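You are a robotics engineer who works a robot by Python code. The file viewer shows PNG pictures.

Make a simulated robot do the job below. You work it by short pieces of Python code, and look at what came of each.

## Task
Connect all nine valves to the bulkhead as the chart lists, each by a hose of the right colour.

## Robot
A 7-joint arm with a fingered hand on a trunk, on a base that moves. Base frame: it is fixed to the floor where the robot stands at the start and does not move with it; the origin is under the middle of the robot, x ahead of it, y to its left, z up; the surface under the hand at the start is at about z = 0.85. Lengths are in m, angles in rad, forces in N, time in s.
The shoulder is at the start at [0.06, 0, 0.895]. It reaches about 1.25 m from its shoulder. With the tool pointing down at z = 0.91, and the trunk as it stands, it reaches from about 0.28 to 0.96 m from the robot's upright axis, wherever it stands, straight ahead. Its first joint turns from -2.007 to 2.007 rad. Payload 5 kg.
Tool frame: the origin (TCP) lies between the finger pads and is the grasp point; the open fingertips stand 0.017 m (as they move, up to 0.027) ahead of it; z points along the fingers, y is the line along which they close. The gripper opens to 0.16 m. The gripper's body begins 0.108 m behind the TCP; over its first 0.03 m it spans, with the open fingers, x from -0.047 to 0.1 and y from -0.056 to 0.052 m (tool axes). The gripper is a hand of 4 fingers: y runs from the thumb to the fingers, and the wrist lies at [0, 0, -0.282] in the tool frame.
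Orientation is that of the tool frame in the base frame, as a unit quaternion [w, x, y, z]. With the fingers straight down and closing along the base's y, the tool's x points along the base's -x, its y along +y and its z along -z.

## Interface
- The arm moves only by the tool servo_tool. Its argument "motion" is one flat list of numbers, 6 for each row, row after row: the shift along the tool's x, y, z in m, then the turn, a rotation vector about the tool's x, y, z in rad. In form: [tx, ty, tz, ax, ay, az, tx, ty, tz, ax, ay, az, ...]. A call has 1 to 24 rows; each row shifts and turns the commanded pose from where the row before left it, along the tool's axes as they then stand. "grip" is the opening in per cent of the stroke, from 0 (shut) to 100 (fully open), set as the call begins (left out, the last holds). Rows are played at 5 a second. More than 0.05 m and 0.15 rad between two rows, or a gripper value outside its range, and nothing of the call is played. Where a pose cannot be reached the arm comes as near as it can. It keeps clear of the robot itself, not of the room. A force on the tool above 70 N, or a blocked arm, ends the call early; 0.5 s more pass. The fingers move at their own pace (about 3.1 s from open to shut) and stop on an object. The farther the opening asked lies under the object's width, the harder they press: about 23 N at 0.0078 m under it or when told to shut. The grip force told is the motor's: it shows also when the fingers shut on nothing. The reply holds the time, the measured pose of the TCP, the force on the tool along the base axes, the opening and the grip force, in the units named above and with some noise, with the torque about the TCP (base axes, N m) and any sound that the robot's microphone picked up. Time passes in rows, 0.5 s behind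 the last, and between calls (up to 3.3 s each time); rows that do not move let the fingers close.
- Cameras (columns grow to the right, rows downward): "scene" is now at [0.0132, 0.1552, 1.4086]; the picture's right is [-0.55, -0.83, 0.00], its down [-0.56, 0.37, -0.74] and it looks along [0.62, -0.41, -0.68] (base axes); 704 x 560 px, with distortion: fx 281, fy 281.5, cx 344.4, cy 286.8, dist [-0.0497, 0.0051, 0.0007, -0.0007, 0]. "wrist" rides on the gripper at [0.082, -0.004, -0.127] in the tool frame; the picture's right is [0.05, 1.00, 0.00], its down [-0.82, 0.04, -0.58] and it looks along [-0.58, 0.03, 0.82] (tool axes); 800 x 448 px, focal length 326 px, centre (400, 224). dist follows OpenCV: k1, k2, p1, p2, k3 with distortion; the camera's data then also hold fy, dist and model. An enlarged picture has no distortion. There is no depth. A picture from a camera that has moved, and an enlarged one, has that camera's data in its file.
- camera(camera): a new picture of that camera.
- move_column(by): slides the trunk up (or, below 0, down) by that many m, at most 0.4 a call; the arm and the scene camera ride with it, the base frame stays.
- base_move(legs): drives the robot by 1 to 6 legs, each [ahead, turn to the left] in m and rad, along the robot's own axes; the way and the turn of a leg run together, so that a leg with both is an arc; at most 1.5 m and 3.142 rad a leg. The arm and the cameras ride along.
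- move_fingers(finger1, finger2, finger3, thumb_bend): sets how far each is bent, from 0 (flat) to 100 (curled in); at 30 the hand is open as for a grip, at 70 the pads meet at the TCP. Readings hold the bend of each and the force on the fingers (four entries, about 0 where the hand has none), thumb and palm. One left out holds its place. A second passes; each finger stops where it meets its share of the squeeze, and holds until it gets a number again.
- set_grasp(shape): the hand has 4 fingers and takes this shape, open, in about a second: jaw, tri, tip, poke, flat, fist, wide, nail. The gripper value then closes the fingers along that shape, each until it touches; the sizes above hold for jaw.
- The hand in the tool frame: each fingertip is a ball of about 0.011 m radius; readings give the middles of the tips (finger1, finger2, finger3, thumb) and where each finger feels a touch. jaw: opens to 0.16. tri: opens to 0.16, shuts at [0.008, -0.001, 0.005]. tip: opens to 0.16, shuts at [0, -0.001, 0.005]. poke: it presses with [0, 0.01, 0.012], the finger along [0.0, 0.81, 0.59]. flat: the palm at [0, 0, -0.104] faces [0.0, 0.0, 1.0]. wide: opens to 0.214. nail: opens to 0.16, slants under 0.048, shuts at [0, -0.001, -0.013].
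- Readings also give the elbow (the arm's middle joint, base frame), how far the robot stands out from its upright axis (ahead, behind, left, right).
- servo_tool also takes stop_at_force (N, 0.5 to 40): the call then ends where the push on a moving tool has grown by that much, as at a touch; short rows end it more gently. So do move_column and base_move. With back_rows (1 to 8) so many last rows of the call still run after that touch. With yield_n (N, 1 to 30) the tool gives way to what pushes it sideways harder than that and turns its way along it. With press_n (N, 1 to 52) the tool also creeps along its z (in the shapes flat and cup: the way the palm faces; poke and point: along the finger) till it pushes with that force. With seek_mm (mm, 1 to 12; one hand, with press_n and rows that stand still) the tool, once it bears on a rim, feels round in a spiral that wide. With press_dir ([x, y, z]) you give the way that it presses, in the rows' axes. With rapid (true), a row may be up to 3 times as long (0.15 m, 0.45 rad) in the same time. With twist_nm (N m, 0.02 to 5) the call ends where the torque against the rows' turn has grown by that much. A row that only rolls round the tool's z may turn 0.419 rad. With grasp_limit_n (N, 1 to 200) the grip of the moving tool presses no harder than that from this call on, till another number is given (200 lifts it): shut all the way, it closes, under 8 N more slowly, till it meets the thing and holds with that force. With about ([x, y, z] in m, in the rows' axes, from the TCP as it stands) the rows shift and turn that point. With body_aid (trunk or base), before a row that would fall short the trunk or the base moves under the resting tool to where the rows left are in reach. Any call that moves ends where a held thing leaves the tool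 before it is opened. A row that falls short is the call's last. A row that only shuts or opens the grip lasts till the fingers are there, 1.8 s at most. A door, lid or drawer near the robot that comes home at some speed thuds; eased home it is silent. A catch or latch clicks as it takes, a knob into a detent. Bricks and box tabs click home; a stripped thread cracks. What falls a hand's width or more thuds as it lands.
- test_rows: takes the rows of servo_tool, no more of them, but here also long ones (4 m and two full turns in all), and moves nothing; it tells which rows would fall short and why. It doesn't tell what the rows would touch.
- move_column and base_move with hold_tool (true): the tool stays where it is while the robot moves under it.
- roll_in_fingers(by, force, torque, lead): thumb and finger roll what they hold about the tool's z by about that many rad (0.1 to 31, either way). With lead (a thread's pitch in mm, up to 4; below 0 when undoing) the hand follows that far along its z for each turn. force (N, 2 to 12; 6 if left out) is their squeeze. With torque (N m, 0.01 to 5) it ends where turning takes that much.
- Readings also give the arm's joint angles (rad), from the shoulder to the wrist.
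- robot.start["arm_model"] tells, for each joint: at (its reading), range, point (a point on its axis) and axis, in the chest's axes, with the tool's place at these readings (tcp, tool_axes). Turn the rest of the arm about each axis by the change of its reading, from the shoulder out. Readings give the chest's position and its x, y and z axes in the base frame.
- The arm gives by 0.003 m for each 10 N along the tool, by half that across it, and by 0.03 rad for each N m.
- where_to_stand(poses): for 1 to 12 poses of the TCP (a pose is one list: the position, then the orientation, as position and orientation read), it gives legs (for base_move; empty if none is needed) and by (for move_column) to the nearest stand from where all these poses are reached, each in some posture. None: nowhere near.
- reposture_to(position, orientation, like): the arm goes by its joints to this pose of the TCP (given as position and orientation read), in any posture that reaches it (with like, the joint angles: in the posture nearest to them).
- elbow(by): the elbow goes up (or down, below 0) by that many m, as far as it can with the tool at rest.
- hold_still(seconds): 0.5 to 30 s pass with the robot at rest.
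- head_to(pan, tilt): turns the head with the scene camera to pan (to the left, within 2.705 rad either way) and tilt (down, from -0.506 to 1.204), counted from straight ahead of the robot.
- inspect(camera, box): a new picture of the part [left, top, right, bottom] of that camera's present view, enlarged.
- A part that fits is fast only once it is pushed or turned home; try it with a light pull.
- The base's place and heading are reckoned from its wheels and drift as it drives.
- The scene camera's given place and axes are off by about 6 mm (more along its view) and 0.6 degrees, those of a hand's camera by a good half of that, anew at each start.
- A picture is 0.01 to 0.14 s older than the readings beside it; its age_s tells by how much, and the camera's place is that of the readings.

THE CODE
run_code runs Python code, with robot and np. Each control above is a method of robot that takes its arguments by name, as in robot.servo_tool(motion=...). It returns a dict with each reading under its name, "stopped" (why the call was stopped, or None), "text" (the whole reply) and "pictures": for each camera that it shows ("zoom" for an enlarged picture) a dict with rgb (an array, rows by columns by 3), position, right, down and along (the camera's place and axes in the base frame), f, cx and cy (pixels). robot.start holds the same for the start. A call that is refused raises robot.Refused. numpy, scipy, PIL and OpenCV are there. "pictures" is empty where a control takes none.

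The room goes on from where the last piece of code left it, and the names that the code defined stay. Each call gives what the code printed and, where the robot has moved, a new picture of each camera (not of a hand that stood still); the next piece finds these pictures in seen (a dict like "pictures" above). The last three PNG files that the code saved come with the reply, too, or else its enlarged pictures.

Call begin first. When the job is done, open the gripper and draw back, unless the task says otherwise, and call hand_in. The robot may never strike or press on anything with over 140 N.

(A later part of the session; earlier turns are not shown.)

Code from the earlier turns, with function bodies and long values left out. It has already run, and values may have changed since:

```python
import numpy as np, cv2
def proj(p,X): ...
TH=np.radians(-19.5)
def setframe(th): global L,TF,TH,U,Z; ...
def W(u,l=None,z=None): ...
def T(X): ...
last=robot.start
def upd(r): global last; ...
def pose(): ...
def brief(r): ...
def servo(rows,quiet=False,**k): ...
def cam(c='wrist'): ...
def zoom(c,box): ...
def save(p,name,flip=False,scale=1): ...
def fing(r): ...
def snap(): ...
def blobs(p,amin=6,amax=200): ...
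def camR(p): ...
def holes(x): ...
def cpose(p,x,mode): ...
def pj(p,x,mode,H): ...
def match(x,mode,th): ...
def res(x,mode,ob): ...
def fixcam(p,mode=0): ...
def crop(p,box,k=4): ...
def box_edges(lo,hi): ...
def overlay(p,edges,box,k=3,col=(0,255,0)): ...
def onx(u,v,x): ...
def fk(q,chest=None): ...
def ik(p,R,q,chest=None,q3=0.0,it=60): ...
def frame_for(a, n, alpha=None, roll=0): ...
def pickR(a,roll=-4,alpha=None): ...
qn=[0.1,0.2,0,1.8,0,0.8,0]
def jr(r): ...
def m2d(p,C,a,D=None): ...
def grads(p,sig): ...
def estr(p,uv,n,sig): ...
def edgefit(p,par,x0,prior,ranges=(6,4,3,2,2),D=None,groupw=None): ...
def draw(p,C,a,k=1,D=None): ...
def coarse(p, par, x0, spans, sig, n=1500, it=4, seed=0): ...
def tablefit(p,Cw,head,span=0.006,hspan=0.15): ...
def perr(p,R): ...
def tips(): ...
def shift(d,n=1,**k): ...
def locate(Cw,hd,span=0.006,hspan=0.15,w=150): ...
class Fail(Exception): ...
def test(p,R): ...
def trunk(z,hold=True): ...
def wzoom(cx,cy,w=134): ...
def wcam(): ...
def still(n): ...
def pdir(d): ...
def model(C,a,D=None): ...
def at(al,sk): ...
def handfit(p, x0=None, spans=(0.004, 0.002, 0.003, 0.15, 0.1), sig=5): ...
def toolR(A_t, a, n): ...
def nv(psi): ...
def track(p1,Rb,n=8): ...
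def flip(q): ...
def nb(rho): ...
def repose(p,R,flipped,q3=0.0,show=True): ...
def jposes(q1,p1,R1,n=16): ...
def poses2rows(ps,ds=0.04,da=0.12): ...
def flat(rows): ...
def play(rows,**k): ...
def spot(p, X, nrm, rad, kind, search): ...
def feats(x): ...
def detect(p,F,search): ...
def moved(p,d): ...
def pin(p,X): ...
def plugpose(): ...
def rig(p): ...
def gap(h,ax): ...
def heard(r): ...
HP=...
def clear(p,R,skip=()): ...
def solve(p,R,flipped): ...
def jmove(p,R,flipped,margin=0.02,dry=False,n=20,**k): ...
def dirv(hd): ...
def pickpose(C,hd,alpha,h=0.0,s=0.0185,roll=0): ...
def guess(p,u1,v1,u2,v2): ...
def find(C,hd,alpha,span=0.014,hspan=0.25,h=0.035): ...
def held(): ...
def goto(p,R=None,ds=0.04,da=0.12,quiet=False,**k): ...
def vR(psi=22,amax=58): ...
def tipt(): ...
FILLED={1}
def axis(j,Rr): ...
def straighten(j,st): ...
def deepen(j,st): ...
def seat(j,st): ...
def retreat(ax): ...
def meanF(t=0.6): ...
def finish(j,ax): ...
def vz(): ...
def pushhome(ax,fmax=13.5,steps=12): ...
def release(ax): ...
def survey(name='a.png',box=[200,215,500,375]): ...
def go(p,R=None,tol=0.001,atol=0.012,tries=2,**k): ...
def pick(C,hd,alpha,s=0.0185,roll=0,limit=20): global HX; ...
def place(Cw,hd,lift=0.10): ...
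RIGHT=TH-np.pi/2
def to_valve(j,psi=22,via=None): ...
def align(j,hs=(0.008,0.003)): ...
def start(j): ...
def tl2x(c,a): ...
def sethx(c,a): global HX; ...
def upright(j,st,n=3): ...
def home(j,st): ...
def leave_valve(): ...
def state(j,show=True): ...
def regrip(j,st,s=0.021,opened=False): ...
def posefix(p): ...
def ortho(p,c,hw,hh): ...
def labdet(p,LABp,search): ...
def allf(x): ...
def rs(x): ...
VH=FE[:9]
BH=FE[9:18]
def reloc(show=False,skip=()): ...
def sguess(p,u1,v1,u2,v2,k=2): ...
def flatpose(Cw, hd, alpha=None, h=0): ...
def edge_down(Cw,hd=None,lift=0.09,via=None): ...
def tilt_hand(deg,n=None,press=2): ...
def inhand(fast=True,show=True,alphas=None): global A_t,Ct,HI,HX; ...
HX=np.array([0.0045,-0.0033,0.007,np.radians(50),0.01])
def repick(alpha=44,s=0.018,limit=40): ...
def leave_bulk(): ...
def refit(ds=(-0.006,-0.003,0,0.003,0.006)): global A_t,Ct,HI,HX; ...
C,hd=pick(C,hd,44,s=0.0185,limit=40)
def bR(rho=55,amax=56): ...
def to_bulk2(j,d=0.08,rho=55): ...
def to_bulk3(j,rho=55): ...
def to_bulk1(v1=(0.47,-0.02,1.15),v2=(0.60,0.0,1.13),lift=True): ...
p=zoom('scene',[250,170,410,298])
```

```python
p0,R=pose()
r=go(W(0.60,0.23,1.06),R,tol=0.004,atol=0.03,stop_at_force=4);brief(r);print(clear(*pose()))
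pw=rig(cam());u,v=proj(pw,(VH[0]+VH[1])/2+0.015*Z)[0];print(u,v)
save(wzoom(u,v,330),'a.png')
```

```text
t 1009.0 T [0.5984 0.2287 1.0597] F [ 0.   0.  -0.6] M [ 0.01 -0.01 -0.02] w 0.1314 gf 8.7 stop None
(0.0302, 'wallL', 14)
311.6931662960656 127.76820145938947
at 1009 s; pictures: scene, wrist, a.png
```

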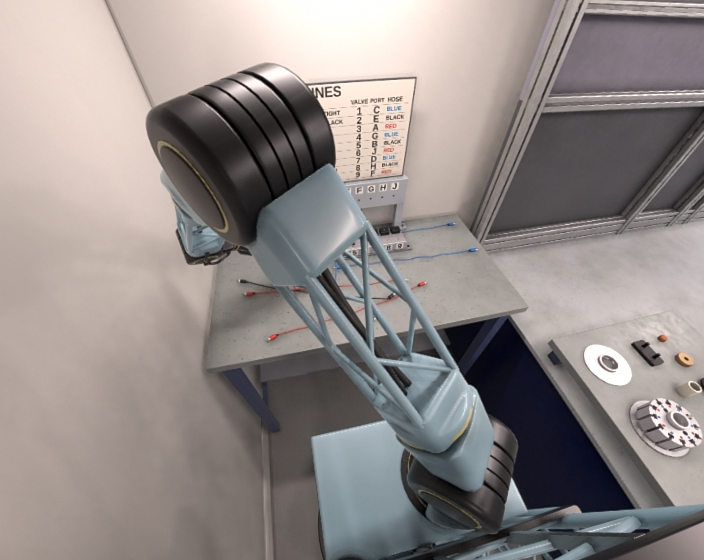

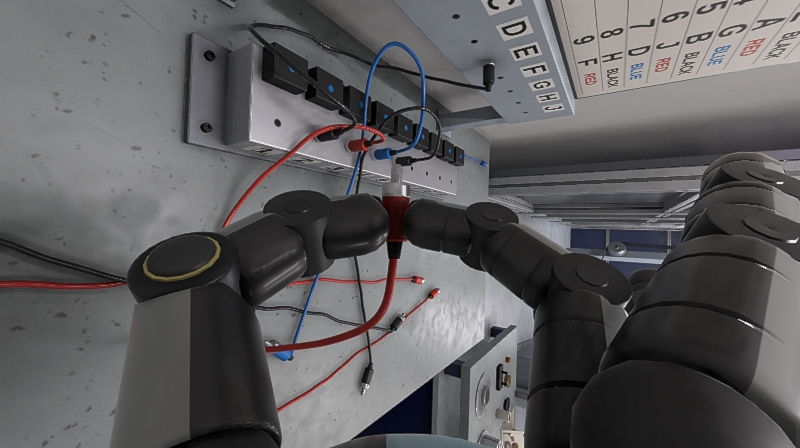

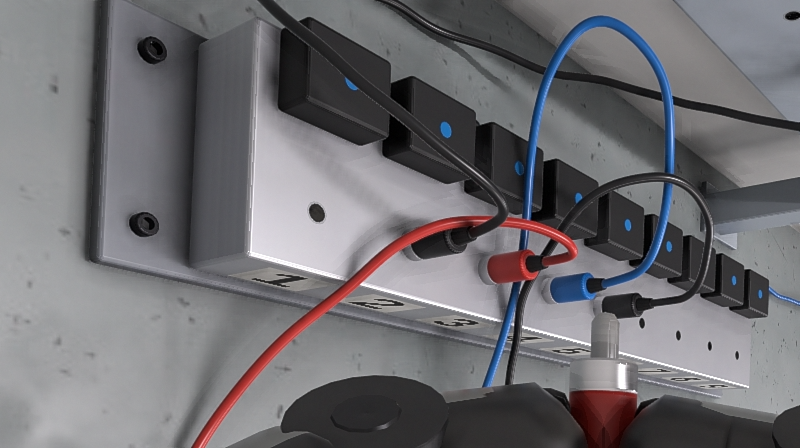

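```python
def from_bulk(v1=(0.47,-0.02,1.15),v2=(0.60,0.0,1.13)):
    go(W(*v2),tol=0.005,atol=0.04,stop_at_force=6)
    return jmove(W(*v1),pickpose(W(0.4,0,0.8565),TH-np.radians(95),44)[1],False,margin=0.045)
jr(from_bulk());inhand()
edge_down(W(0.348,0.02,0),TH-np.radians(118));jr(last)
i0=rig(cam())['rgb']
r=servo(still(3),grip=14,quiet=True);upd(robot.hold_still(seconds=1.5))
i1=rig(cam())['rgb'];save(np.vstack([i0,i1]),'a.png')
```

```text
q [-0.56  0.3  -0.3   1.86 -0.67  1.37 -2.53] []
hand [ 3.26 -2.57  8.68] [54.  -0.6] 0.74
down at [0.3493 0.0221 0.858 ] True [0.0, 9.8, 0.1, 0.0, 9.8, 0.0] [0.8888 0.8655 0.8515 0.8679]
  q [-0.55  0.61 -0.25  2.13 -0.35  0.93 -2.05] []
at 1042 s; pictures: scene, wrist, a.png
```

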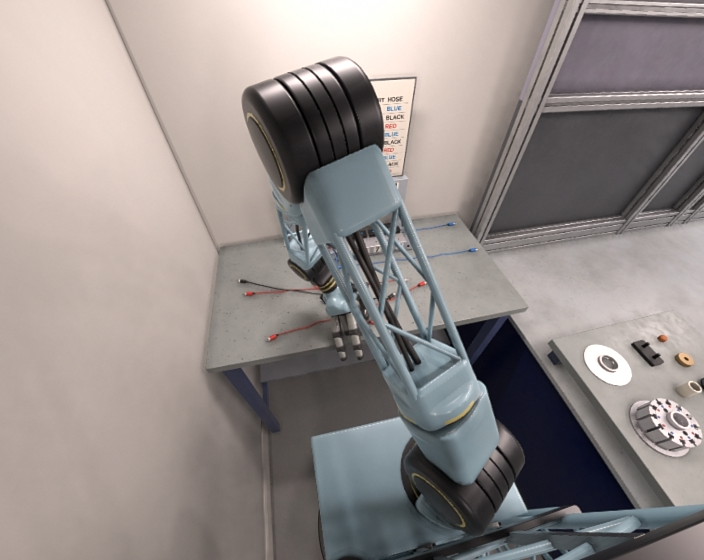

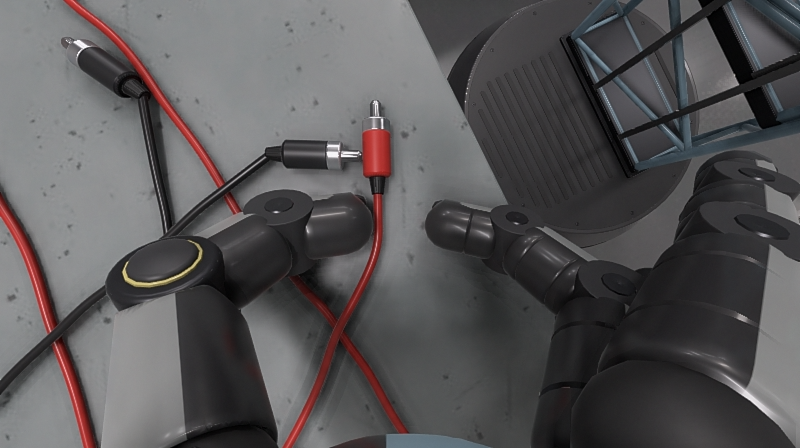

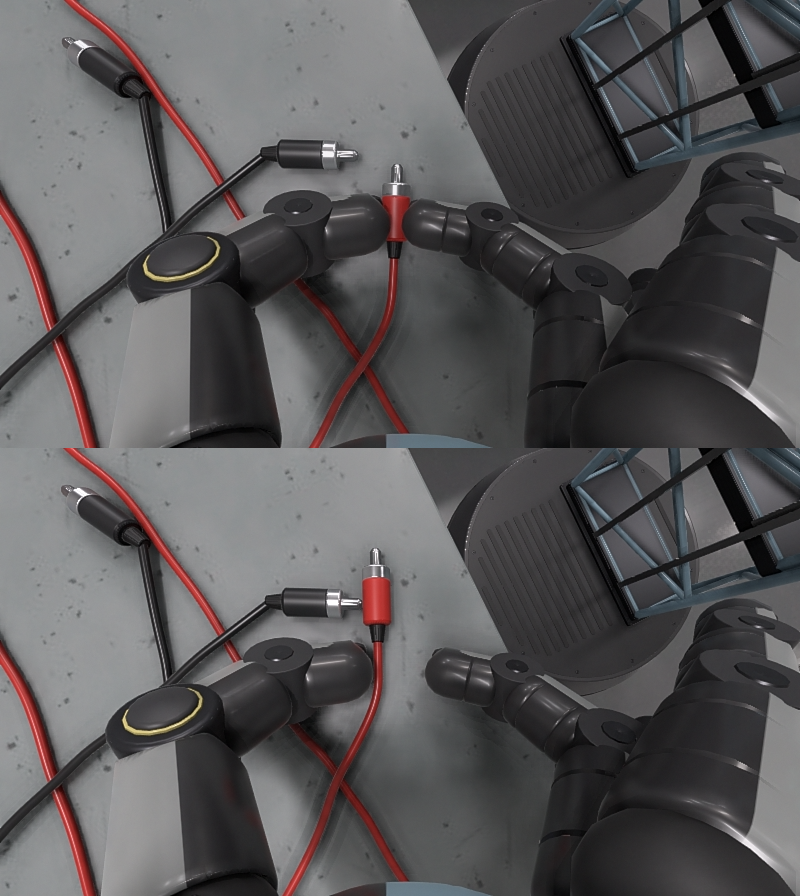

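```python
r=servo(still(1),grip=16,quiet=True)
r=shift(0.10*Z,5,quiet=True)
r=jmove(*pickpose(W(0.45,-0.42,0.8565),RIGHT,46,0.17),False,margin=0.04);jr(r)
sv=survey('a.png')
p=zoom('scene',[280,215,380,285]);save(p,'b.png',scale=1.5)
```

```text
q [-0.05  0.44 -0.53  2.02 -0.93  0.61 -2.79] []
at 1050 s; pictures: scene, wrist, a.png, b.png
```

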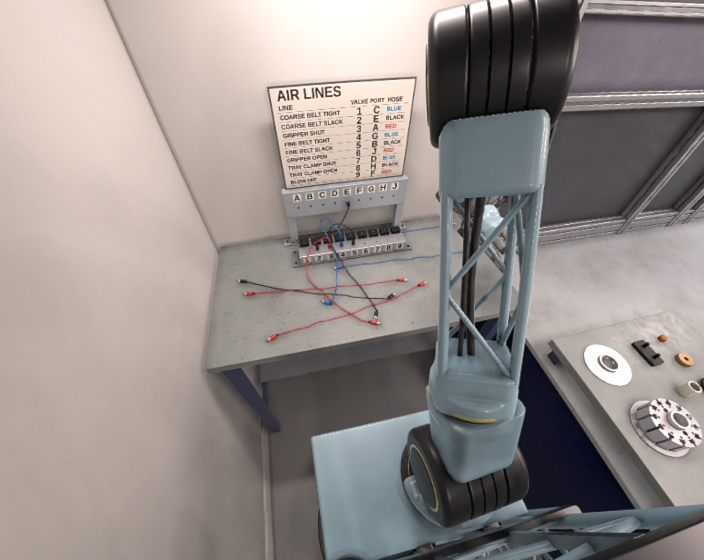

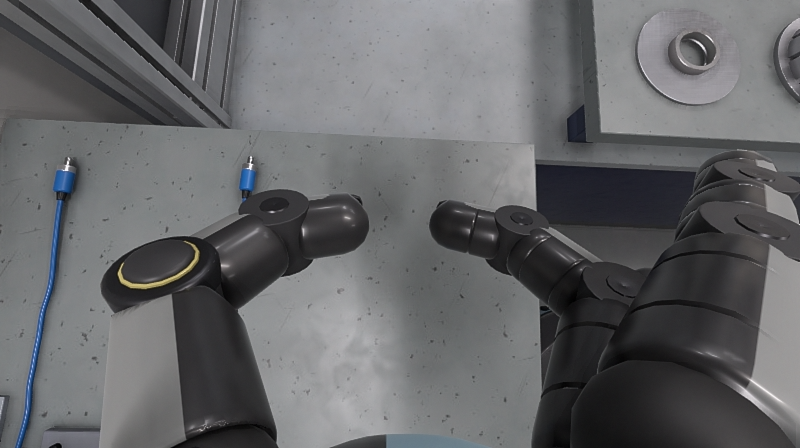

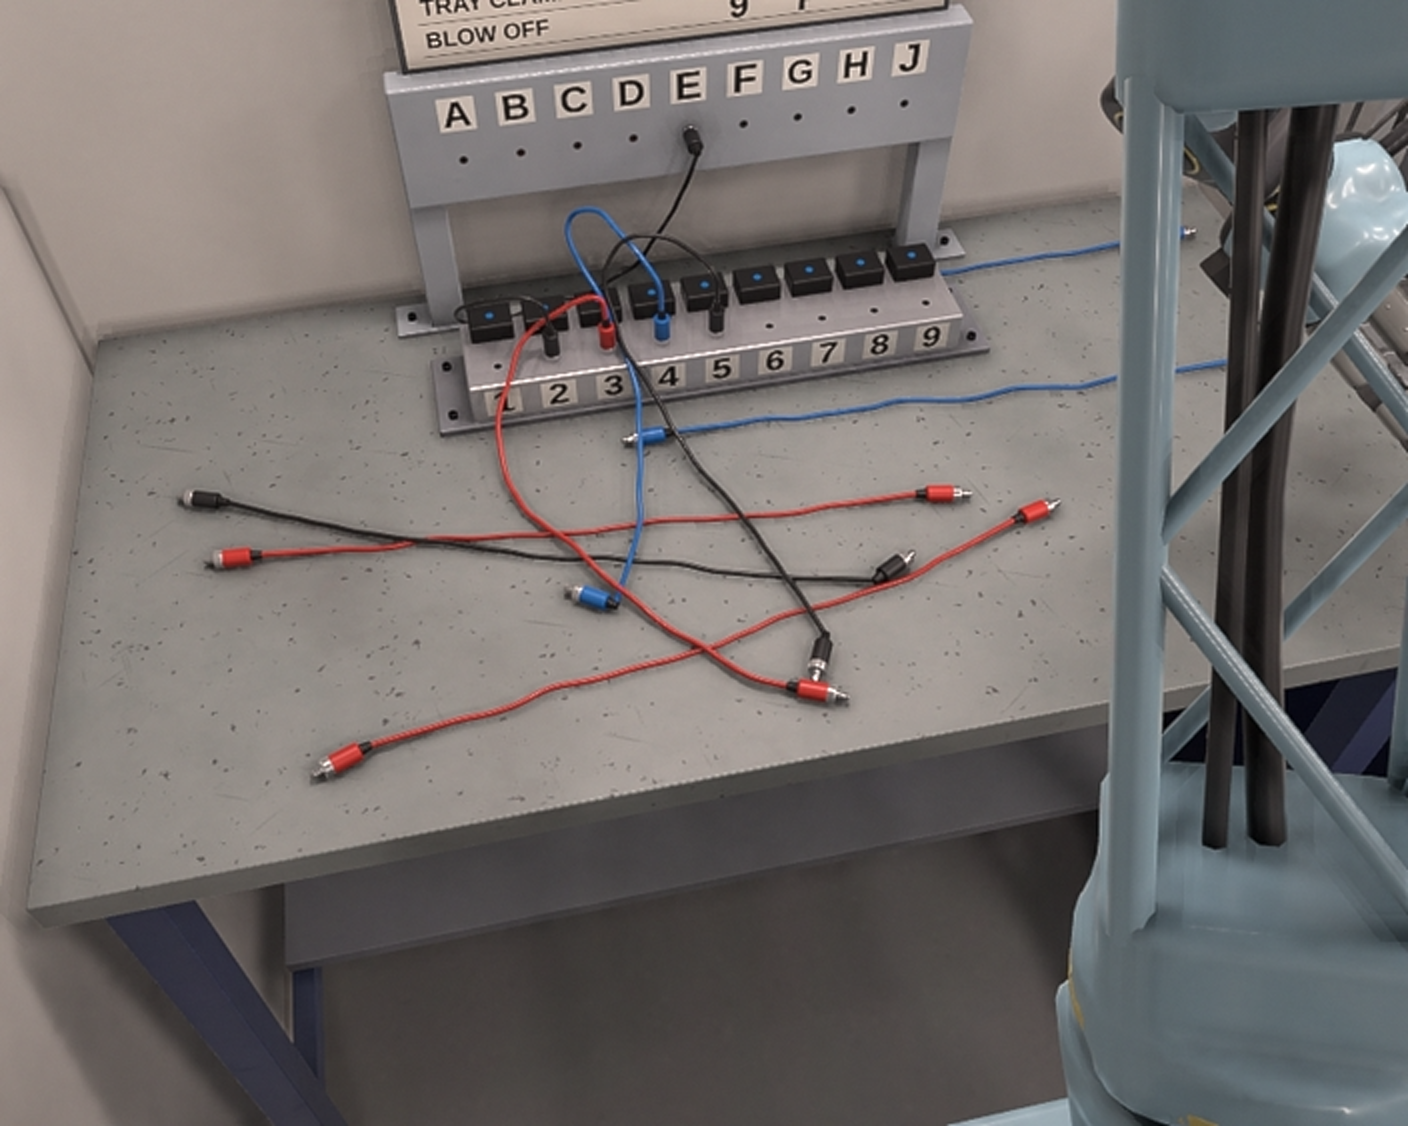

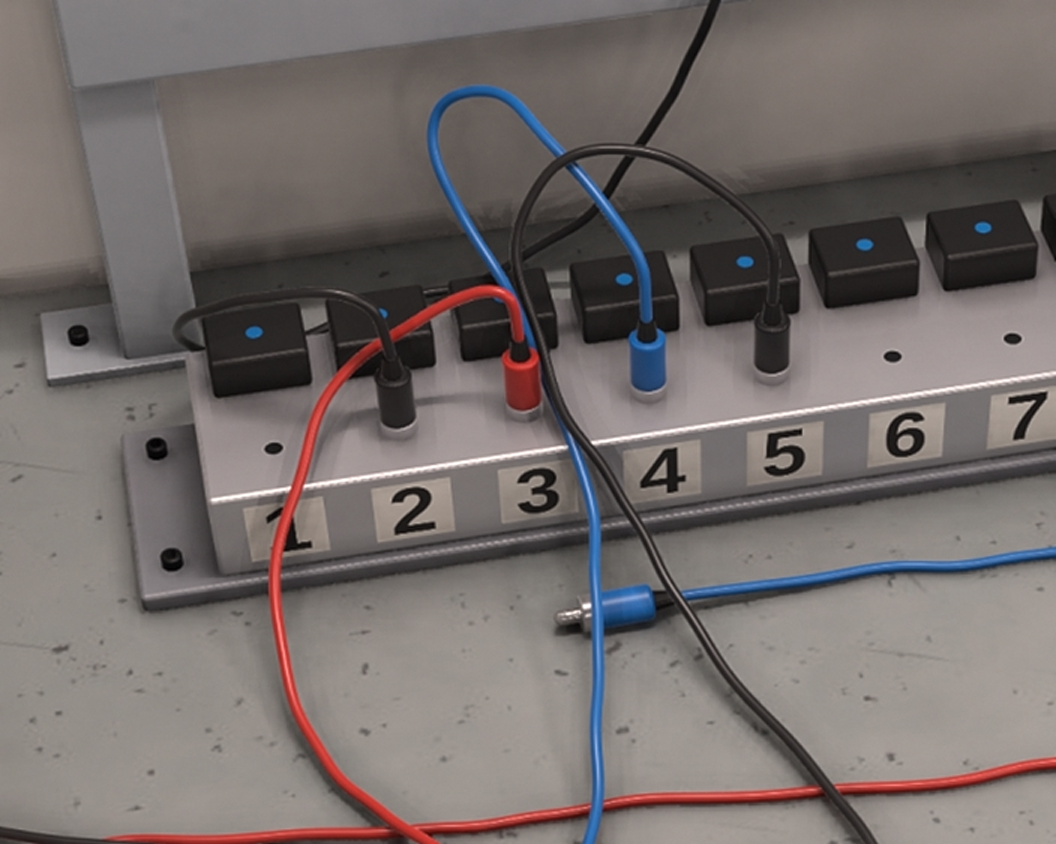

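```python
pw=rig(cam());C,hd=guess(pw,249,166,247,189);print(T(C),np.degrees(hd-TH))
print(last['chest position'])
p,R=pickpose(C,hd,76,0,0.0165);print(clear(p,R,skip=('table',)))
for z in (1.1,1.2,1.28):
    ch=np.array(last['chest position']);ch[2]=z
    try:print(z,ik(p,R,qn,ch)[0].round(2),ik(*pickpose(W(0.345,-0.35,0.8565),TH-np.radians(100),76),qn,ch)[0].round(2),ik(*pickpose(W(0.345,-0.35,0.8565),TH-np.radians(100),44),qn,ch)[0].round(2))
    except Exception as e:print(e)
```

```text
[ 0.5955 -0.4807  0.8565] -88.4641664580239
[-0.1297, 0.0477, 1.0959]
(0.1583, 'wallB', 4)
setting an array element with a sequence.
setting an array element with a sequence.
setting an array element with a sequence.
at 1050 s; pictures: none, as the robot has not moved
```

```python
for z in (1.1,1.2,1.28):
    print(z,ik(p,R,qn,z)[0].round(2),ik(*pickpose(W(0.345,-0.35,0.8565),TH-np.radians(100),76),qn,z)[0].round(2),ik(*pickpose(W(0.345,-0.35,0.8565),TH-np.radians(100),44),qn,z)[0].round(2))
```

```text
1.1 [ 0.54  0.85 -0.    1.44 -0.31  0.74  2.79] [ 0.55  0.49 -0.    2.2  -0.58  0.42 -2.98] [ 0.3   0.61 -0.    2.28 -1.45  0.8  -1.93]
1.2 [ 0.54  0.99  0.    1.43 -0.36  0.63  2.86] [ 0.55  0.69  0.    2.19 -0.94  0.28 -2.61] [ 0.3   0.83 -0.    2.23 -1.61  0.8  -1.69]
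1.28 [ 0.54  1.11  0.    1.38 -0.4   0.55  2.91] [ 0.55  0.86 -0.    2.15 -1.37  0.23 -2.16] [ 0.3   1.   -0.    2.16 -1.71  0.81 -1.55]
at 1050 s; pictures: none, as the robot has not moved
```

```python
p,R=pickpose(C,hd,-76,0.10,0.0165)
print(clear(*pickpose(C,hd,-76,0,0.0165),skip=('table',)),solve(p,R,False).round(2),solve(*pickpose(W(0.355,-0.44,0.8565),TH-np.radians(115),-76),False).round(2))
jmove(p,R,False,dry=True)
r=jmove(p,R,False,margin=0.04);jr(r)
C,hd=find(C,hd,-76,0.01,0.2)
```

```text
(0.1013, 'wallB', 7) [ 0.53  0.74 -0.    1.39 -0.27  0.89 -0.41] [ 0.66  0.58 -0.    1.99 -0.46  0.56  0.17]
[ 0.53  0.74 -0.    1.39 -0.27  0.89 -0.41] (0.0647, 'table', 6) 40
[ 0.448 -0.41   1.024]
[ 0.48  -0.425  1.012]
[ 0.51  -0.437  0.995]
[ 0.539 -0.447  0.977]
[ 0.568 -0.457  0.961]
[ 0.597 -0.467  0.951]
  q [ 0.13  0.85 -0.68  1.38  0.37  0.92 -0.82] []
found [ 0.594  -0.4803  0.8566] -91.8 0.68
at 1061 s; pictures: scene, wrist, a.png
```

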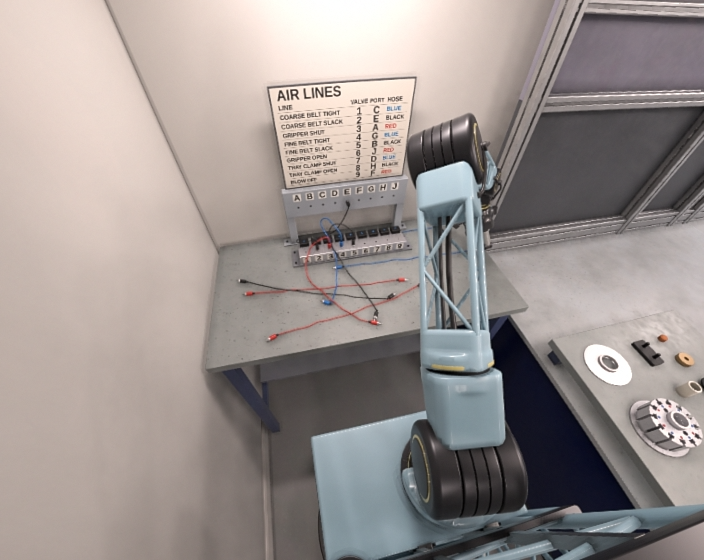

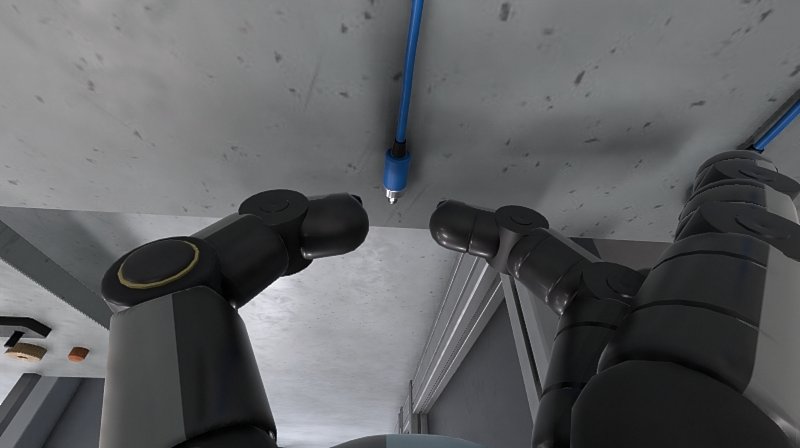

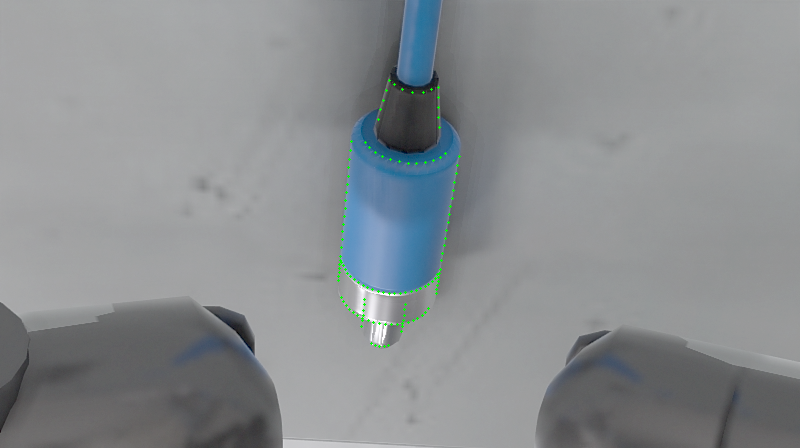

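```python
C,hd=pick(C,hd,-78,s=0.015,roll=0,limit=40)
C2=W(0.358,-0.43,0.8565);hd2=TH-np.radians(113)
r=go(*pickpose(C2,hd2,-78,0.035,0.015),tol=0.003,atol=0.03,ds=0.02,stop_at_force=4)
r=go(*pickpose(C2,hd2,-78,0.010,0.015),tol=0.002,atol=0.03,ds=0.01,stop_at_force=4)
r=shift(-0.02*Z,10,stop_at_force=2,quiet=True);print(r['stopped'] is not None,tips()[:,2]);fing(r)
```

```text
touch: tips z [0.858  0.8594 0.8717 0.8627] [0.9, 0.5, 0.0, 0.1, 0.1, 0.0]
[6.0, 74.0, 20.0, 58.0] [[0.0301, 0.1191, -0.0106], [0.0002, 0.0117, -0.0124], [-0.0304, 0.1029, 0.0012], [-0.0005, -0.0176, -0.014]] 0.0053 [4.1, 4.0, 1.1, 0.0, 4.4, 0.0] 5.1
[2.0, 74.0, 3.0, 59.0] [[0.0301, 0.1239, -0.0142], [0.0007, 0.0113, -0.0125], [-0.0302, 0.1223, -0.0141], [0.0, -0.0173, -0.014]] 0.1294 [0.0, 9.1, 0.0, 0.0, 9.4, 0.0] 9.3
True [0.8602 0.8629 0.8735 0.8645]
[0.0, 74.0, 0.0, 59.0] [[0.0301, 0.1259, -0.0159], [0.0007, 0.0113, -0.0125], [-0.0301, 0.1265, -0.0168], [0.0, -0.0173, -0.014]] 0.1313 [0.0, 9.8, 0.0, 0.0, 10.4, 0.0] 10.5
at 1087 s; pictures: scene, wrist, 1172_zoom.png
```

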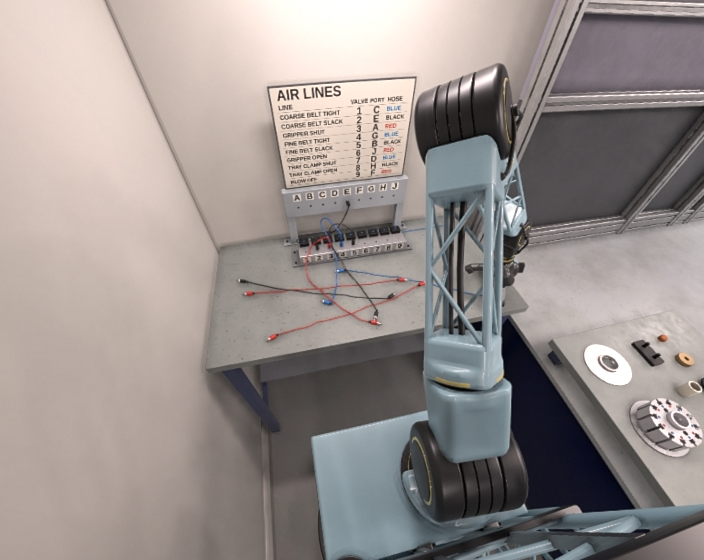

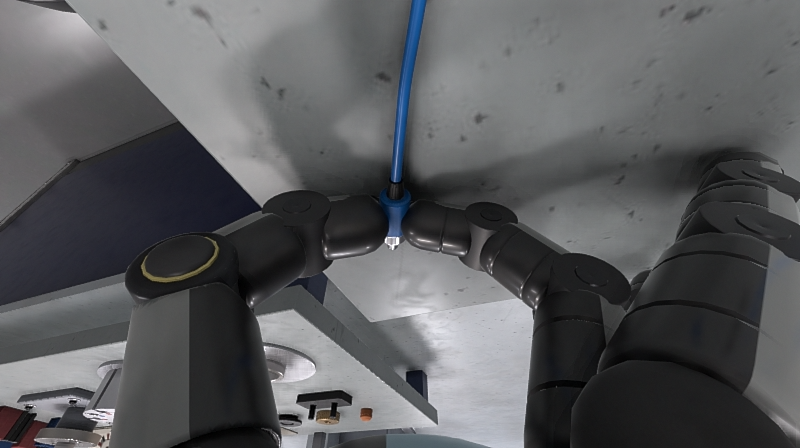

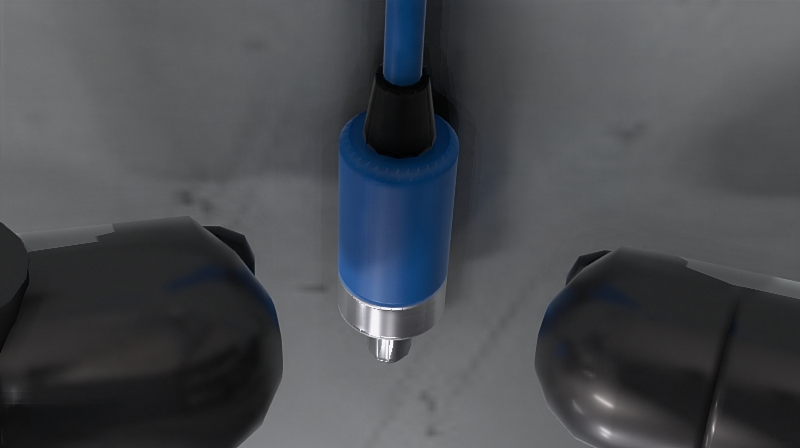

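```python
r=servo(still(4),grip=16,quiet=True)
C,hd,inf=locate(C2,hd2,0.01,0.25,190);print(T(C),np.degrees(hd-TH),inf['inl'])
r=shift(0.08*Z,5,quiet=True)
p,R=pickpose(C,hd,44,0.09)
jmove(p,R,False,dry=True)
r=jmove(p,R,False,margin=0.02);jr(r)
C,hd=find(C,hd,44)
```

```text
[ 0.3562 -0.4285  0.8567] -114.29550282411631 0.7230769230769231
[ 0.42  0.52 -0.    2.05 -1.09  0.95 -2.29] (-0.0029, 'table', 7) 40
[ 0.365 -0.418  0.932]
[ 0.334 -0.396  0.911]
[ 0.312 -0.389  0.905]
[ 0.307 -0.394  0.909]
[ 0.322 -0.407  0.923]
[ 0.358 -0.419  0.944]
Traceback (most recent call last):
  File "code127", line 7, in <module>
    r=jmove(p,R,False,margin=0.02);jr(r)
  File "code47", line 27, in jmove
    if cl[0]<margin:raise Fail('clearance %s'%(cl,))
                    ^^^^^^^^^^^^^^^^^^^^^^^^^^^^^^^^
Fail: clearance (-0.0029, 'table', 7)
at 1091 s; pictures: scene, wrist, 1186_zoom.png
```

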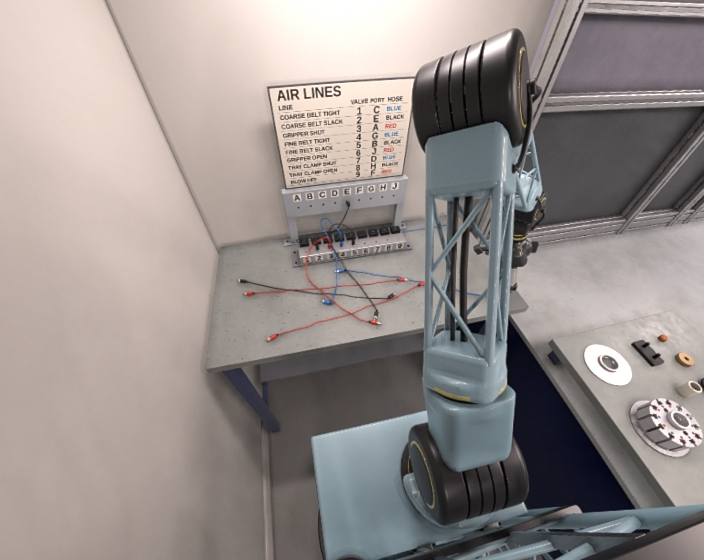

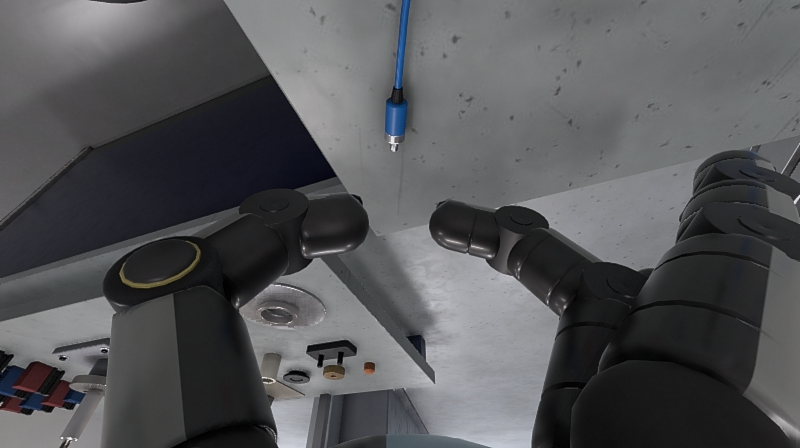

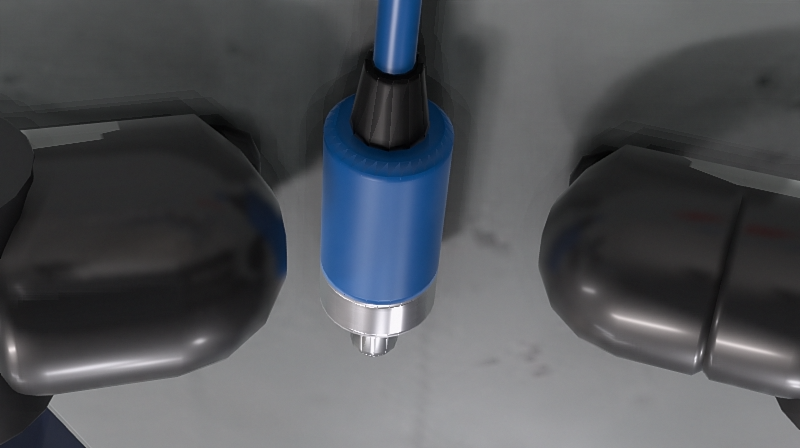

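```python
r=shift(0.07*Z,4,quiet=True)
p,R=pickpose(C,hd,44,0.16)
r=jmove(p,R,False,margin=0.03);jr(r)
C,hd=find(C,hd,44)
C,hd=pick(C,hd,44,s=0.0185,limit=40)
```

```text
q [ 0.02  0.46 -0.49  2.03 -0.83  0.86 -2.58] []
found [ 0.3579 -0.4277  0.8569] -114.1 0.85
touch: tips z [0.8854 0.8608 0.8425 0.8642] [0.0, 0.1, 0.0, 0.0, 1.2, 0.0]
[22.0, 74.0, 20.0, 58.0] [[0.0305, 0.1009, 0.0025], [0.0003, 0.012, -0.0118], [-0.0298, 0.1028, -0.0003], [0.0001, -0.0184, -0.0141]] 0.0059 [0.0, 3.8, 2.2, 0.0, 5.7, 0.0] 4.9
[3.0, 74.0, 3.0, 59.0] [[0.0297, 0.1237, -0.0134], [-0.0001, 0.01, -0.0121], [-0.0303, 0.1237, -0.0135], [-0.0007, -0.0183, -0.0129]] 0.1291 [0.1, 8.4, 0.0, 0.0, 8.4, 0.0] 8.7
hand [-0.31 -4.1  11.34] [44.9  0. ] 0.59
at 1117 s; pictures: scene, wrist, a.png, b.png
```

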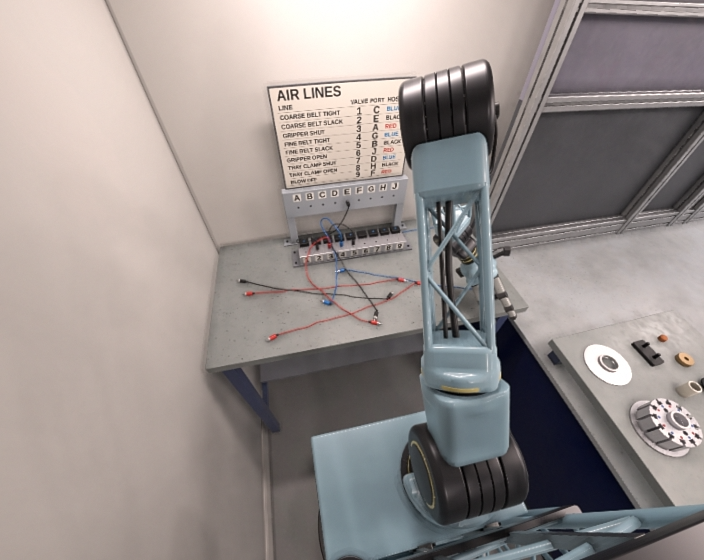

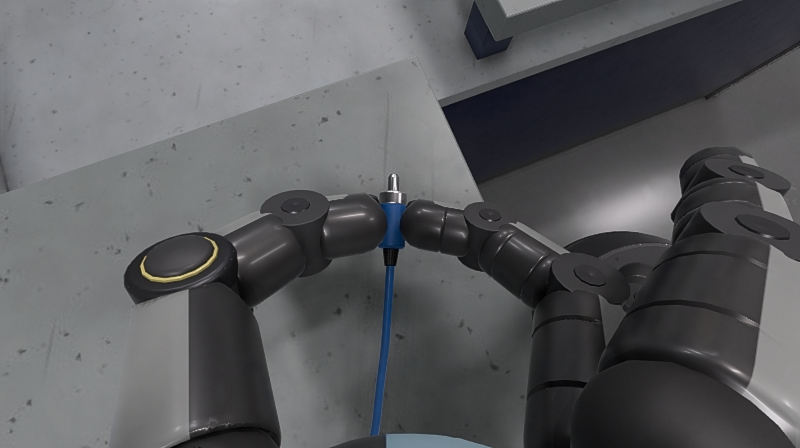

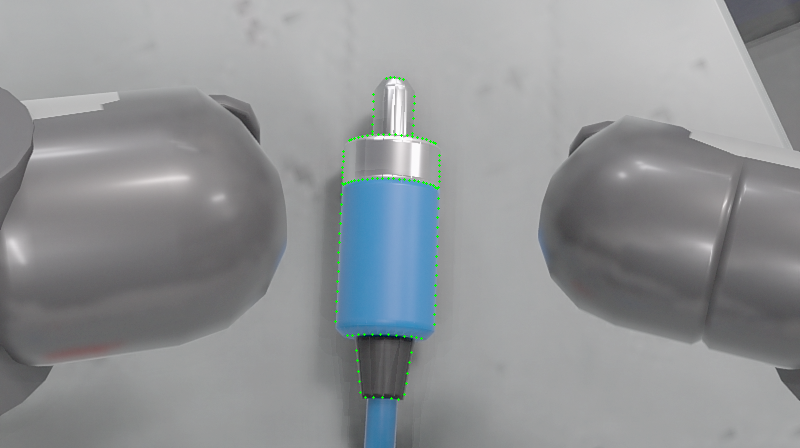

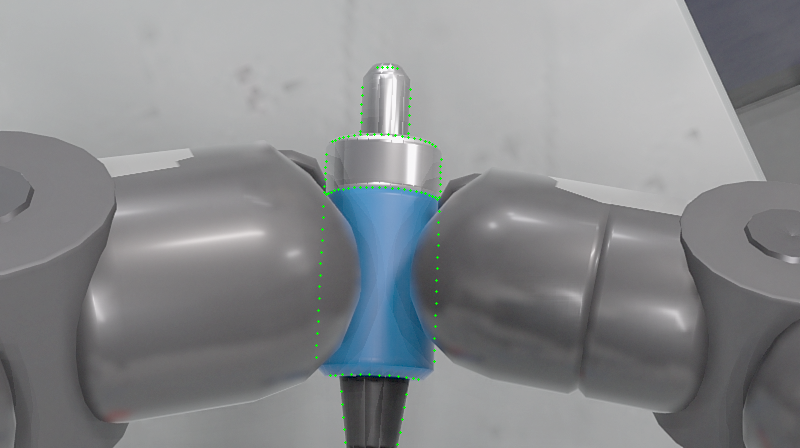

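```python
Rp=pickpose(W(0.4,0,0.8565),TH-np.radians(95),44)[1]
r=go(W(0.42,-0.42,1.10),Rp,tol=0.005,atol=0.04,stop_at_force=4,ds=0.03);brief(r)
r=go(W(0.45,-0.40,1.30),Rp,tol=0.005,atol=0.04,stop_at_force=4,ds=0.03);brief(r);jr(r)
inhand()
```

```text
t 1126.0 T [ 0.42   -0.4218  1.0983] F [-0.5  0.5  0.6] M [-0.01 -0.04  0.  ] w 0.1323 gf 8.5 stop None
t 1134.7 T [ 0.4489 -0.4005  1.3033] F [1.2 0.2 0.7] M [ 0.    0.02 -0.05] w 0.1323 gf 7.8 stop None
  q [ 1.06  0.24  0.85  1.68 -1.01  1.33 -3.01] []
hand [-0.1  -4.09 11.83] [50.2  0.1] 0.66
at 1136 s; pictures: scene, wrist, 1212_zoom.png
```

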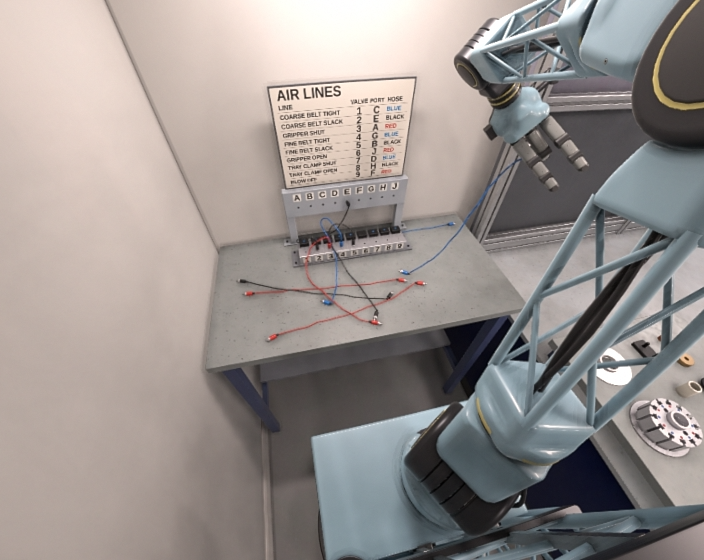

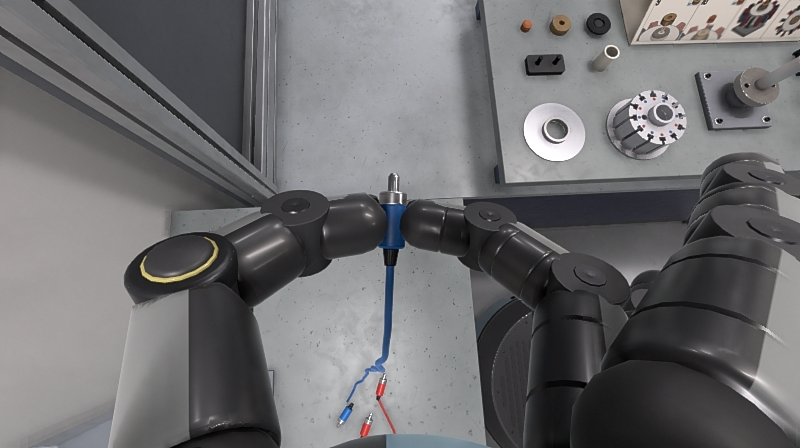

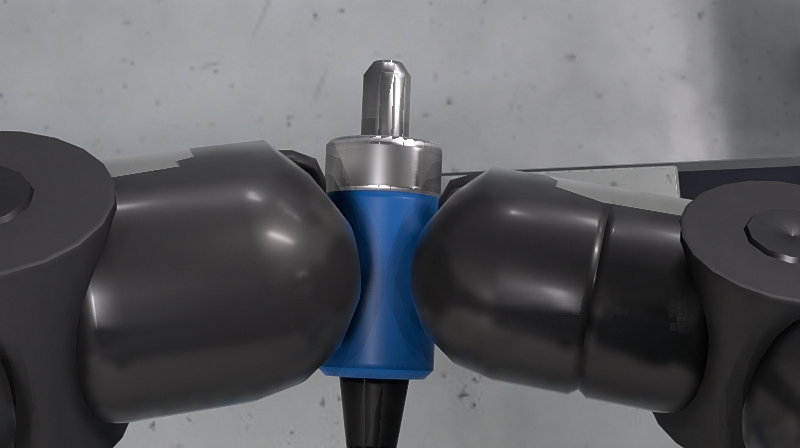

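```python
r=go(W(0.45,-0.33,1.10),Rp,tol=0.005,atol=0.04,stop_at_force=4,ds=0.03);jr(r);inhand()
for psi in (-22,-30,0):
    Rv=vR(psi);p=VH[0]-0.009*Z-Rv@tipt()
    print(psi,clear(p,Rv),clear(p,Rv,skip=('block',)),solve(p,Rv,True).round(2))
    P=T(HP[:6,:3]@Rv.T+p);print(P[[1,3,4]].round(3))
Rv=vR(-22);jmove(W(0.55,-0.12,1.10),Rv,True,dry=True)
```

```text
q [ 0.91  0.38  0.82  2.   -1.2   1.23 -2.53] []
hand [ 0.1  -4.04 12.52] [53.8  0.1] 0.59
-22 (0.0024, 'block', 1) (0.0215, 'sol', 0) [-0.45  0.69 -0.    1.96  1.26 -0.68 -2.17]
[[0.661 0.165 0.91 ]
 [0.647 0.141 0.913]
 [0.612 0.135 0.935]]
-30 (0.0024, 'block', 1) (0.0179, 'sol', 0) [-0.48  0.72 -0.    1.89  1.47 -0.76 -2.25]
[[0.66  0.168 0.91 ]
 [0.642 0.146 0.913]
 [0.607 0.145 0.935]]
0 (0.0024, 'block', 3) (0.0261, 'table', 6) [-0.33  0.64 -0.    2.09  0.52 -0.55 -1.83]
[[0.667 0.159 0.91 ]
 [0.663 0.131 0.913]
 [0.633 0.113 0.935]]
[ 0.08  0.09  0.    2.35  0.86 -0.32 -2.23] (0.1164, 'table', 6) 33
[ 0.45  -0.327  1.1  ]
[ 0.451 -0.207  1.02 ]
[ 0.476 -0.103  0.993]
[ 0.521 -0.046  1.011]
[ 0.557 -0.055  1.055]
[ 0.55 -0.12  1.1 ]
at 1149 s; pictures: scene, wrist, 1215_zoom.png
```

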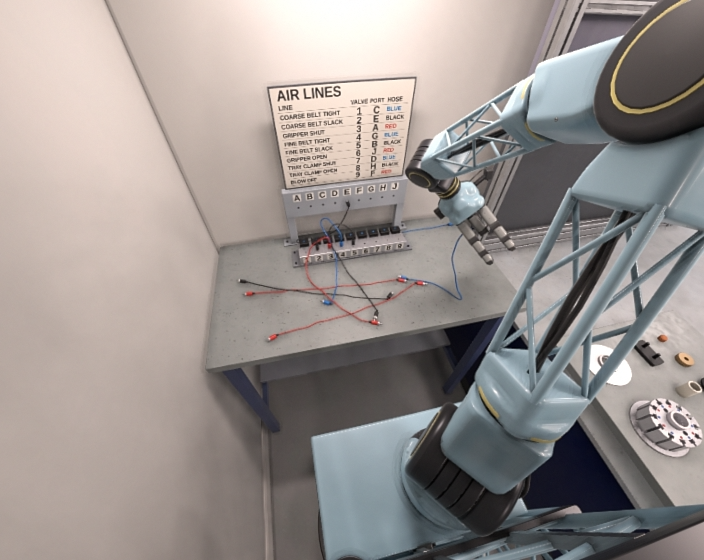

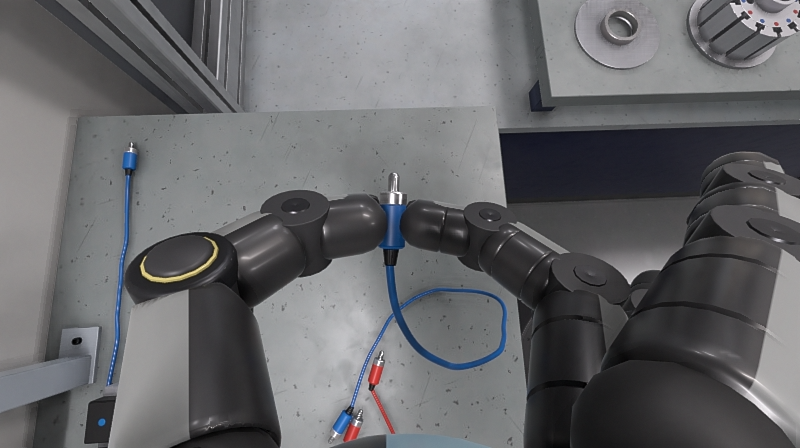

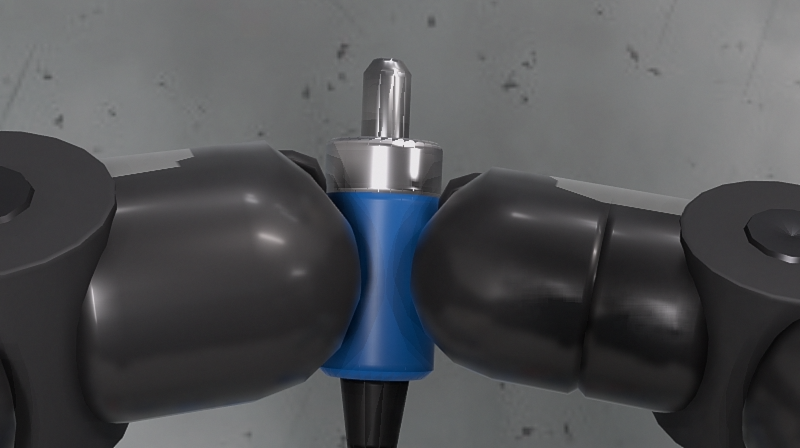

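```python
Rv=vR(-22);r=jmove(W(0.55,-0.12,1.10),Rv,True);jr(r);inhand()
Rv=vR(-22)
r=go(W(0.58,0.17,1.08),Rv,tol=0.005,atol=0.04,stop_at_force=4)
r=go(VH[0]+W(-0.03,0.02,0.08)-Rv@tipt(),Rv,tol=0.005,atol=0.04,stop_at_force=4)
inhand();Rv=vR(-22)
r=go(VH[0]+W(0,0.008,0.03)-Rv@tipt(),Rv,tol=0.002,atol=0.02,stop_at_force=4);jr(r)
st=state(0)
```

```text
q [-1.05  0.23 -1.23  2.35  0.21 -0.2  -1.48] []
hand [ 0.43 -4.08 12.12] [57.   0.3] 0.76
hand [ 0.49 -4.05 12.04] [58.7  0.4] 0.72
  q [-1.26  1.01 -1.08  1.96  0.69 -0.05 -1.13] []
  h 31.4 lat [-1.3 -6.5  0. ] tilt 0.6 alpha 57.9 inl 0.73
at 1179 s; pictures: scene, wrist, 1220_zoom.png, 1223_zoom.png, 1225_zoom.png
```

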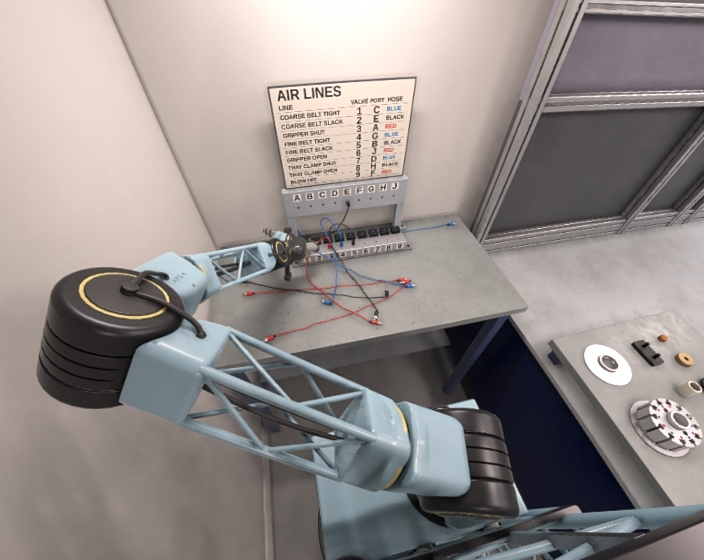

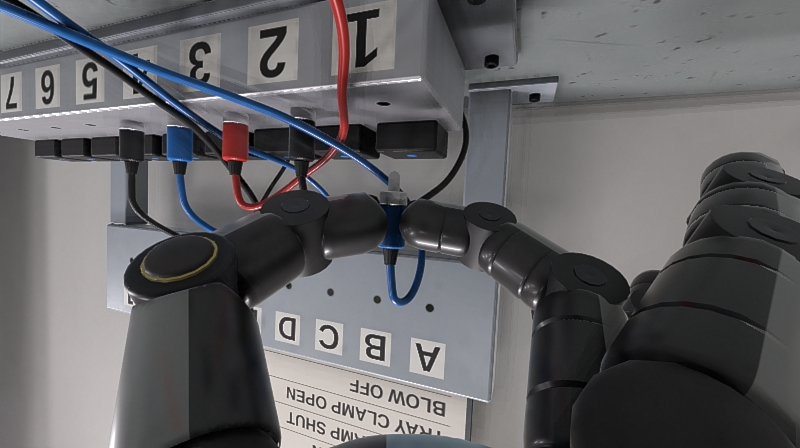

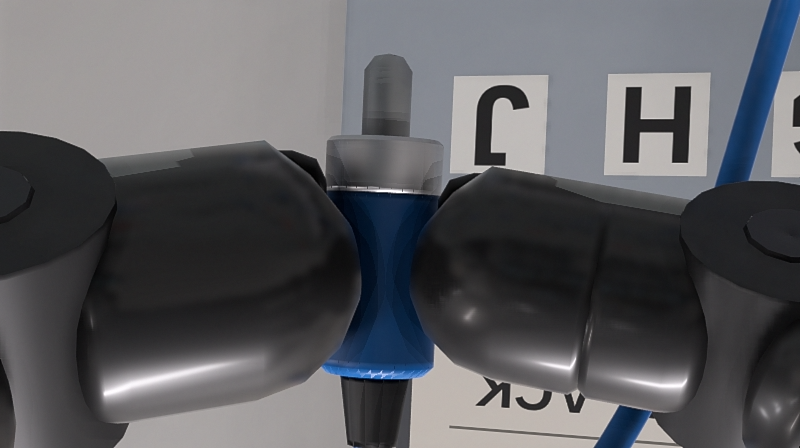

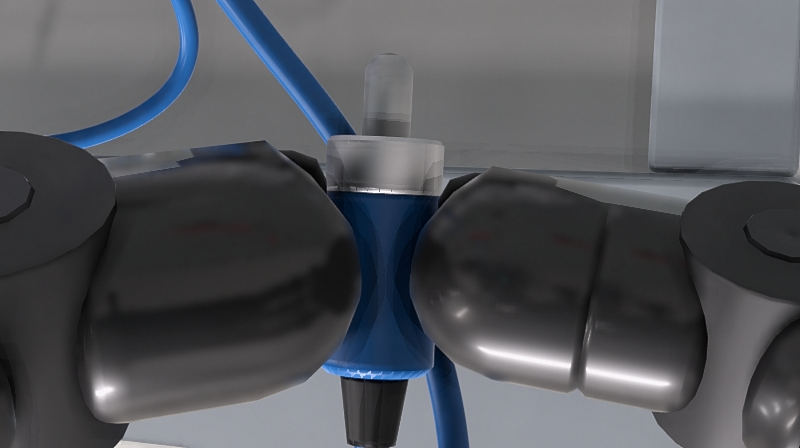

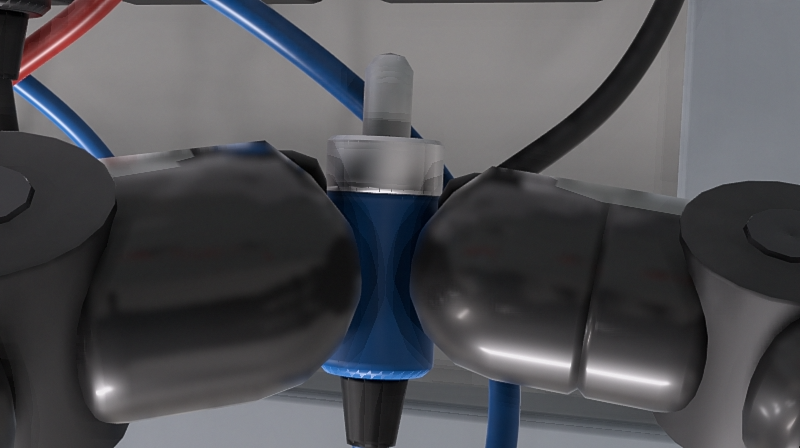

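```python
print(T(np.array(last['elbow'])))
r=upd(robot.elbow(by=0.25));jr(r);print(T(np.array(last['elbow'])));brief(r)
st=state(0)
```

```text
[0.0877 0.4046 1.3441]
  q [-0.74  0.67 -0.32  1.96  1.32 -0.58 -2.12] ['out of reach, approached as far as the arm can: row 1']
[0.1823 0.2203 1.4636]
t 1182.5 T [0.6804 0.1903 0.9439] F [-0.3  1.3 -0.4] M [-0.02  0.    0.04] w 0.1323 gf 8.4 stop None
  h 31.3 lat [-1.7 -6.5  0. ] tilt 0.6 alpha 57.8 inl 0.69
at 1183 s; pictures: scene, wrist, 1230_zoom.png
```

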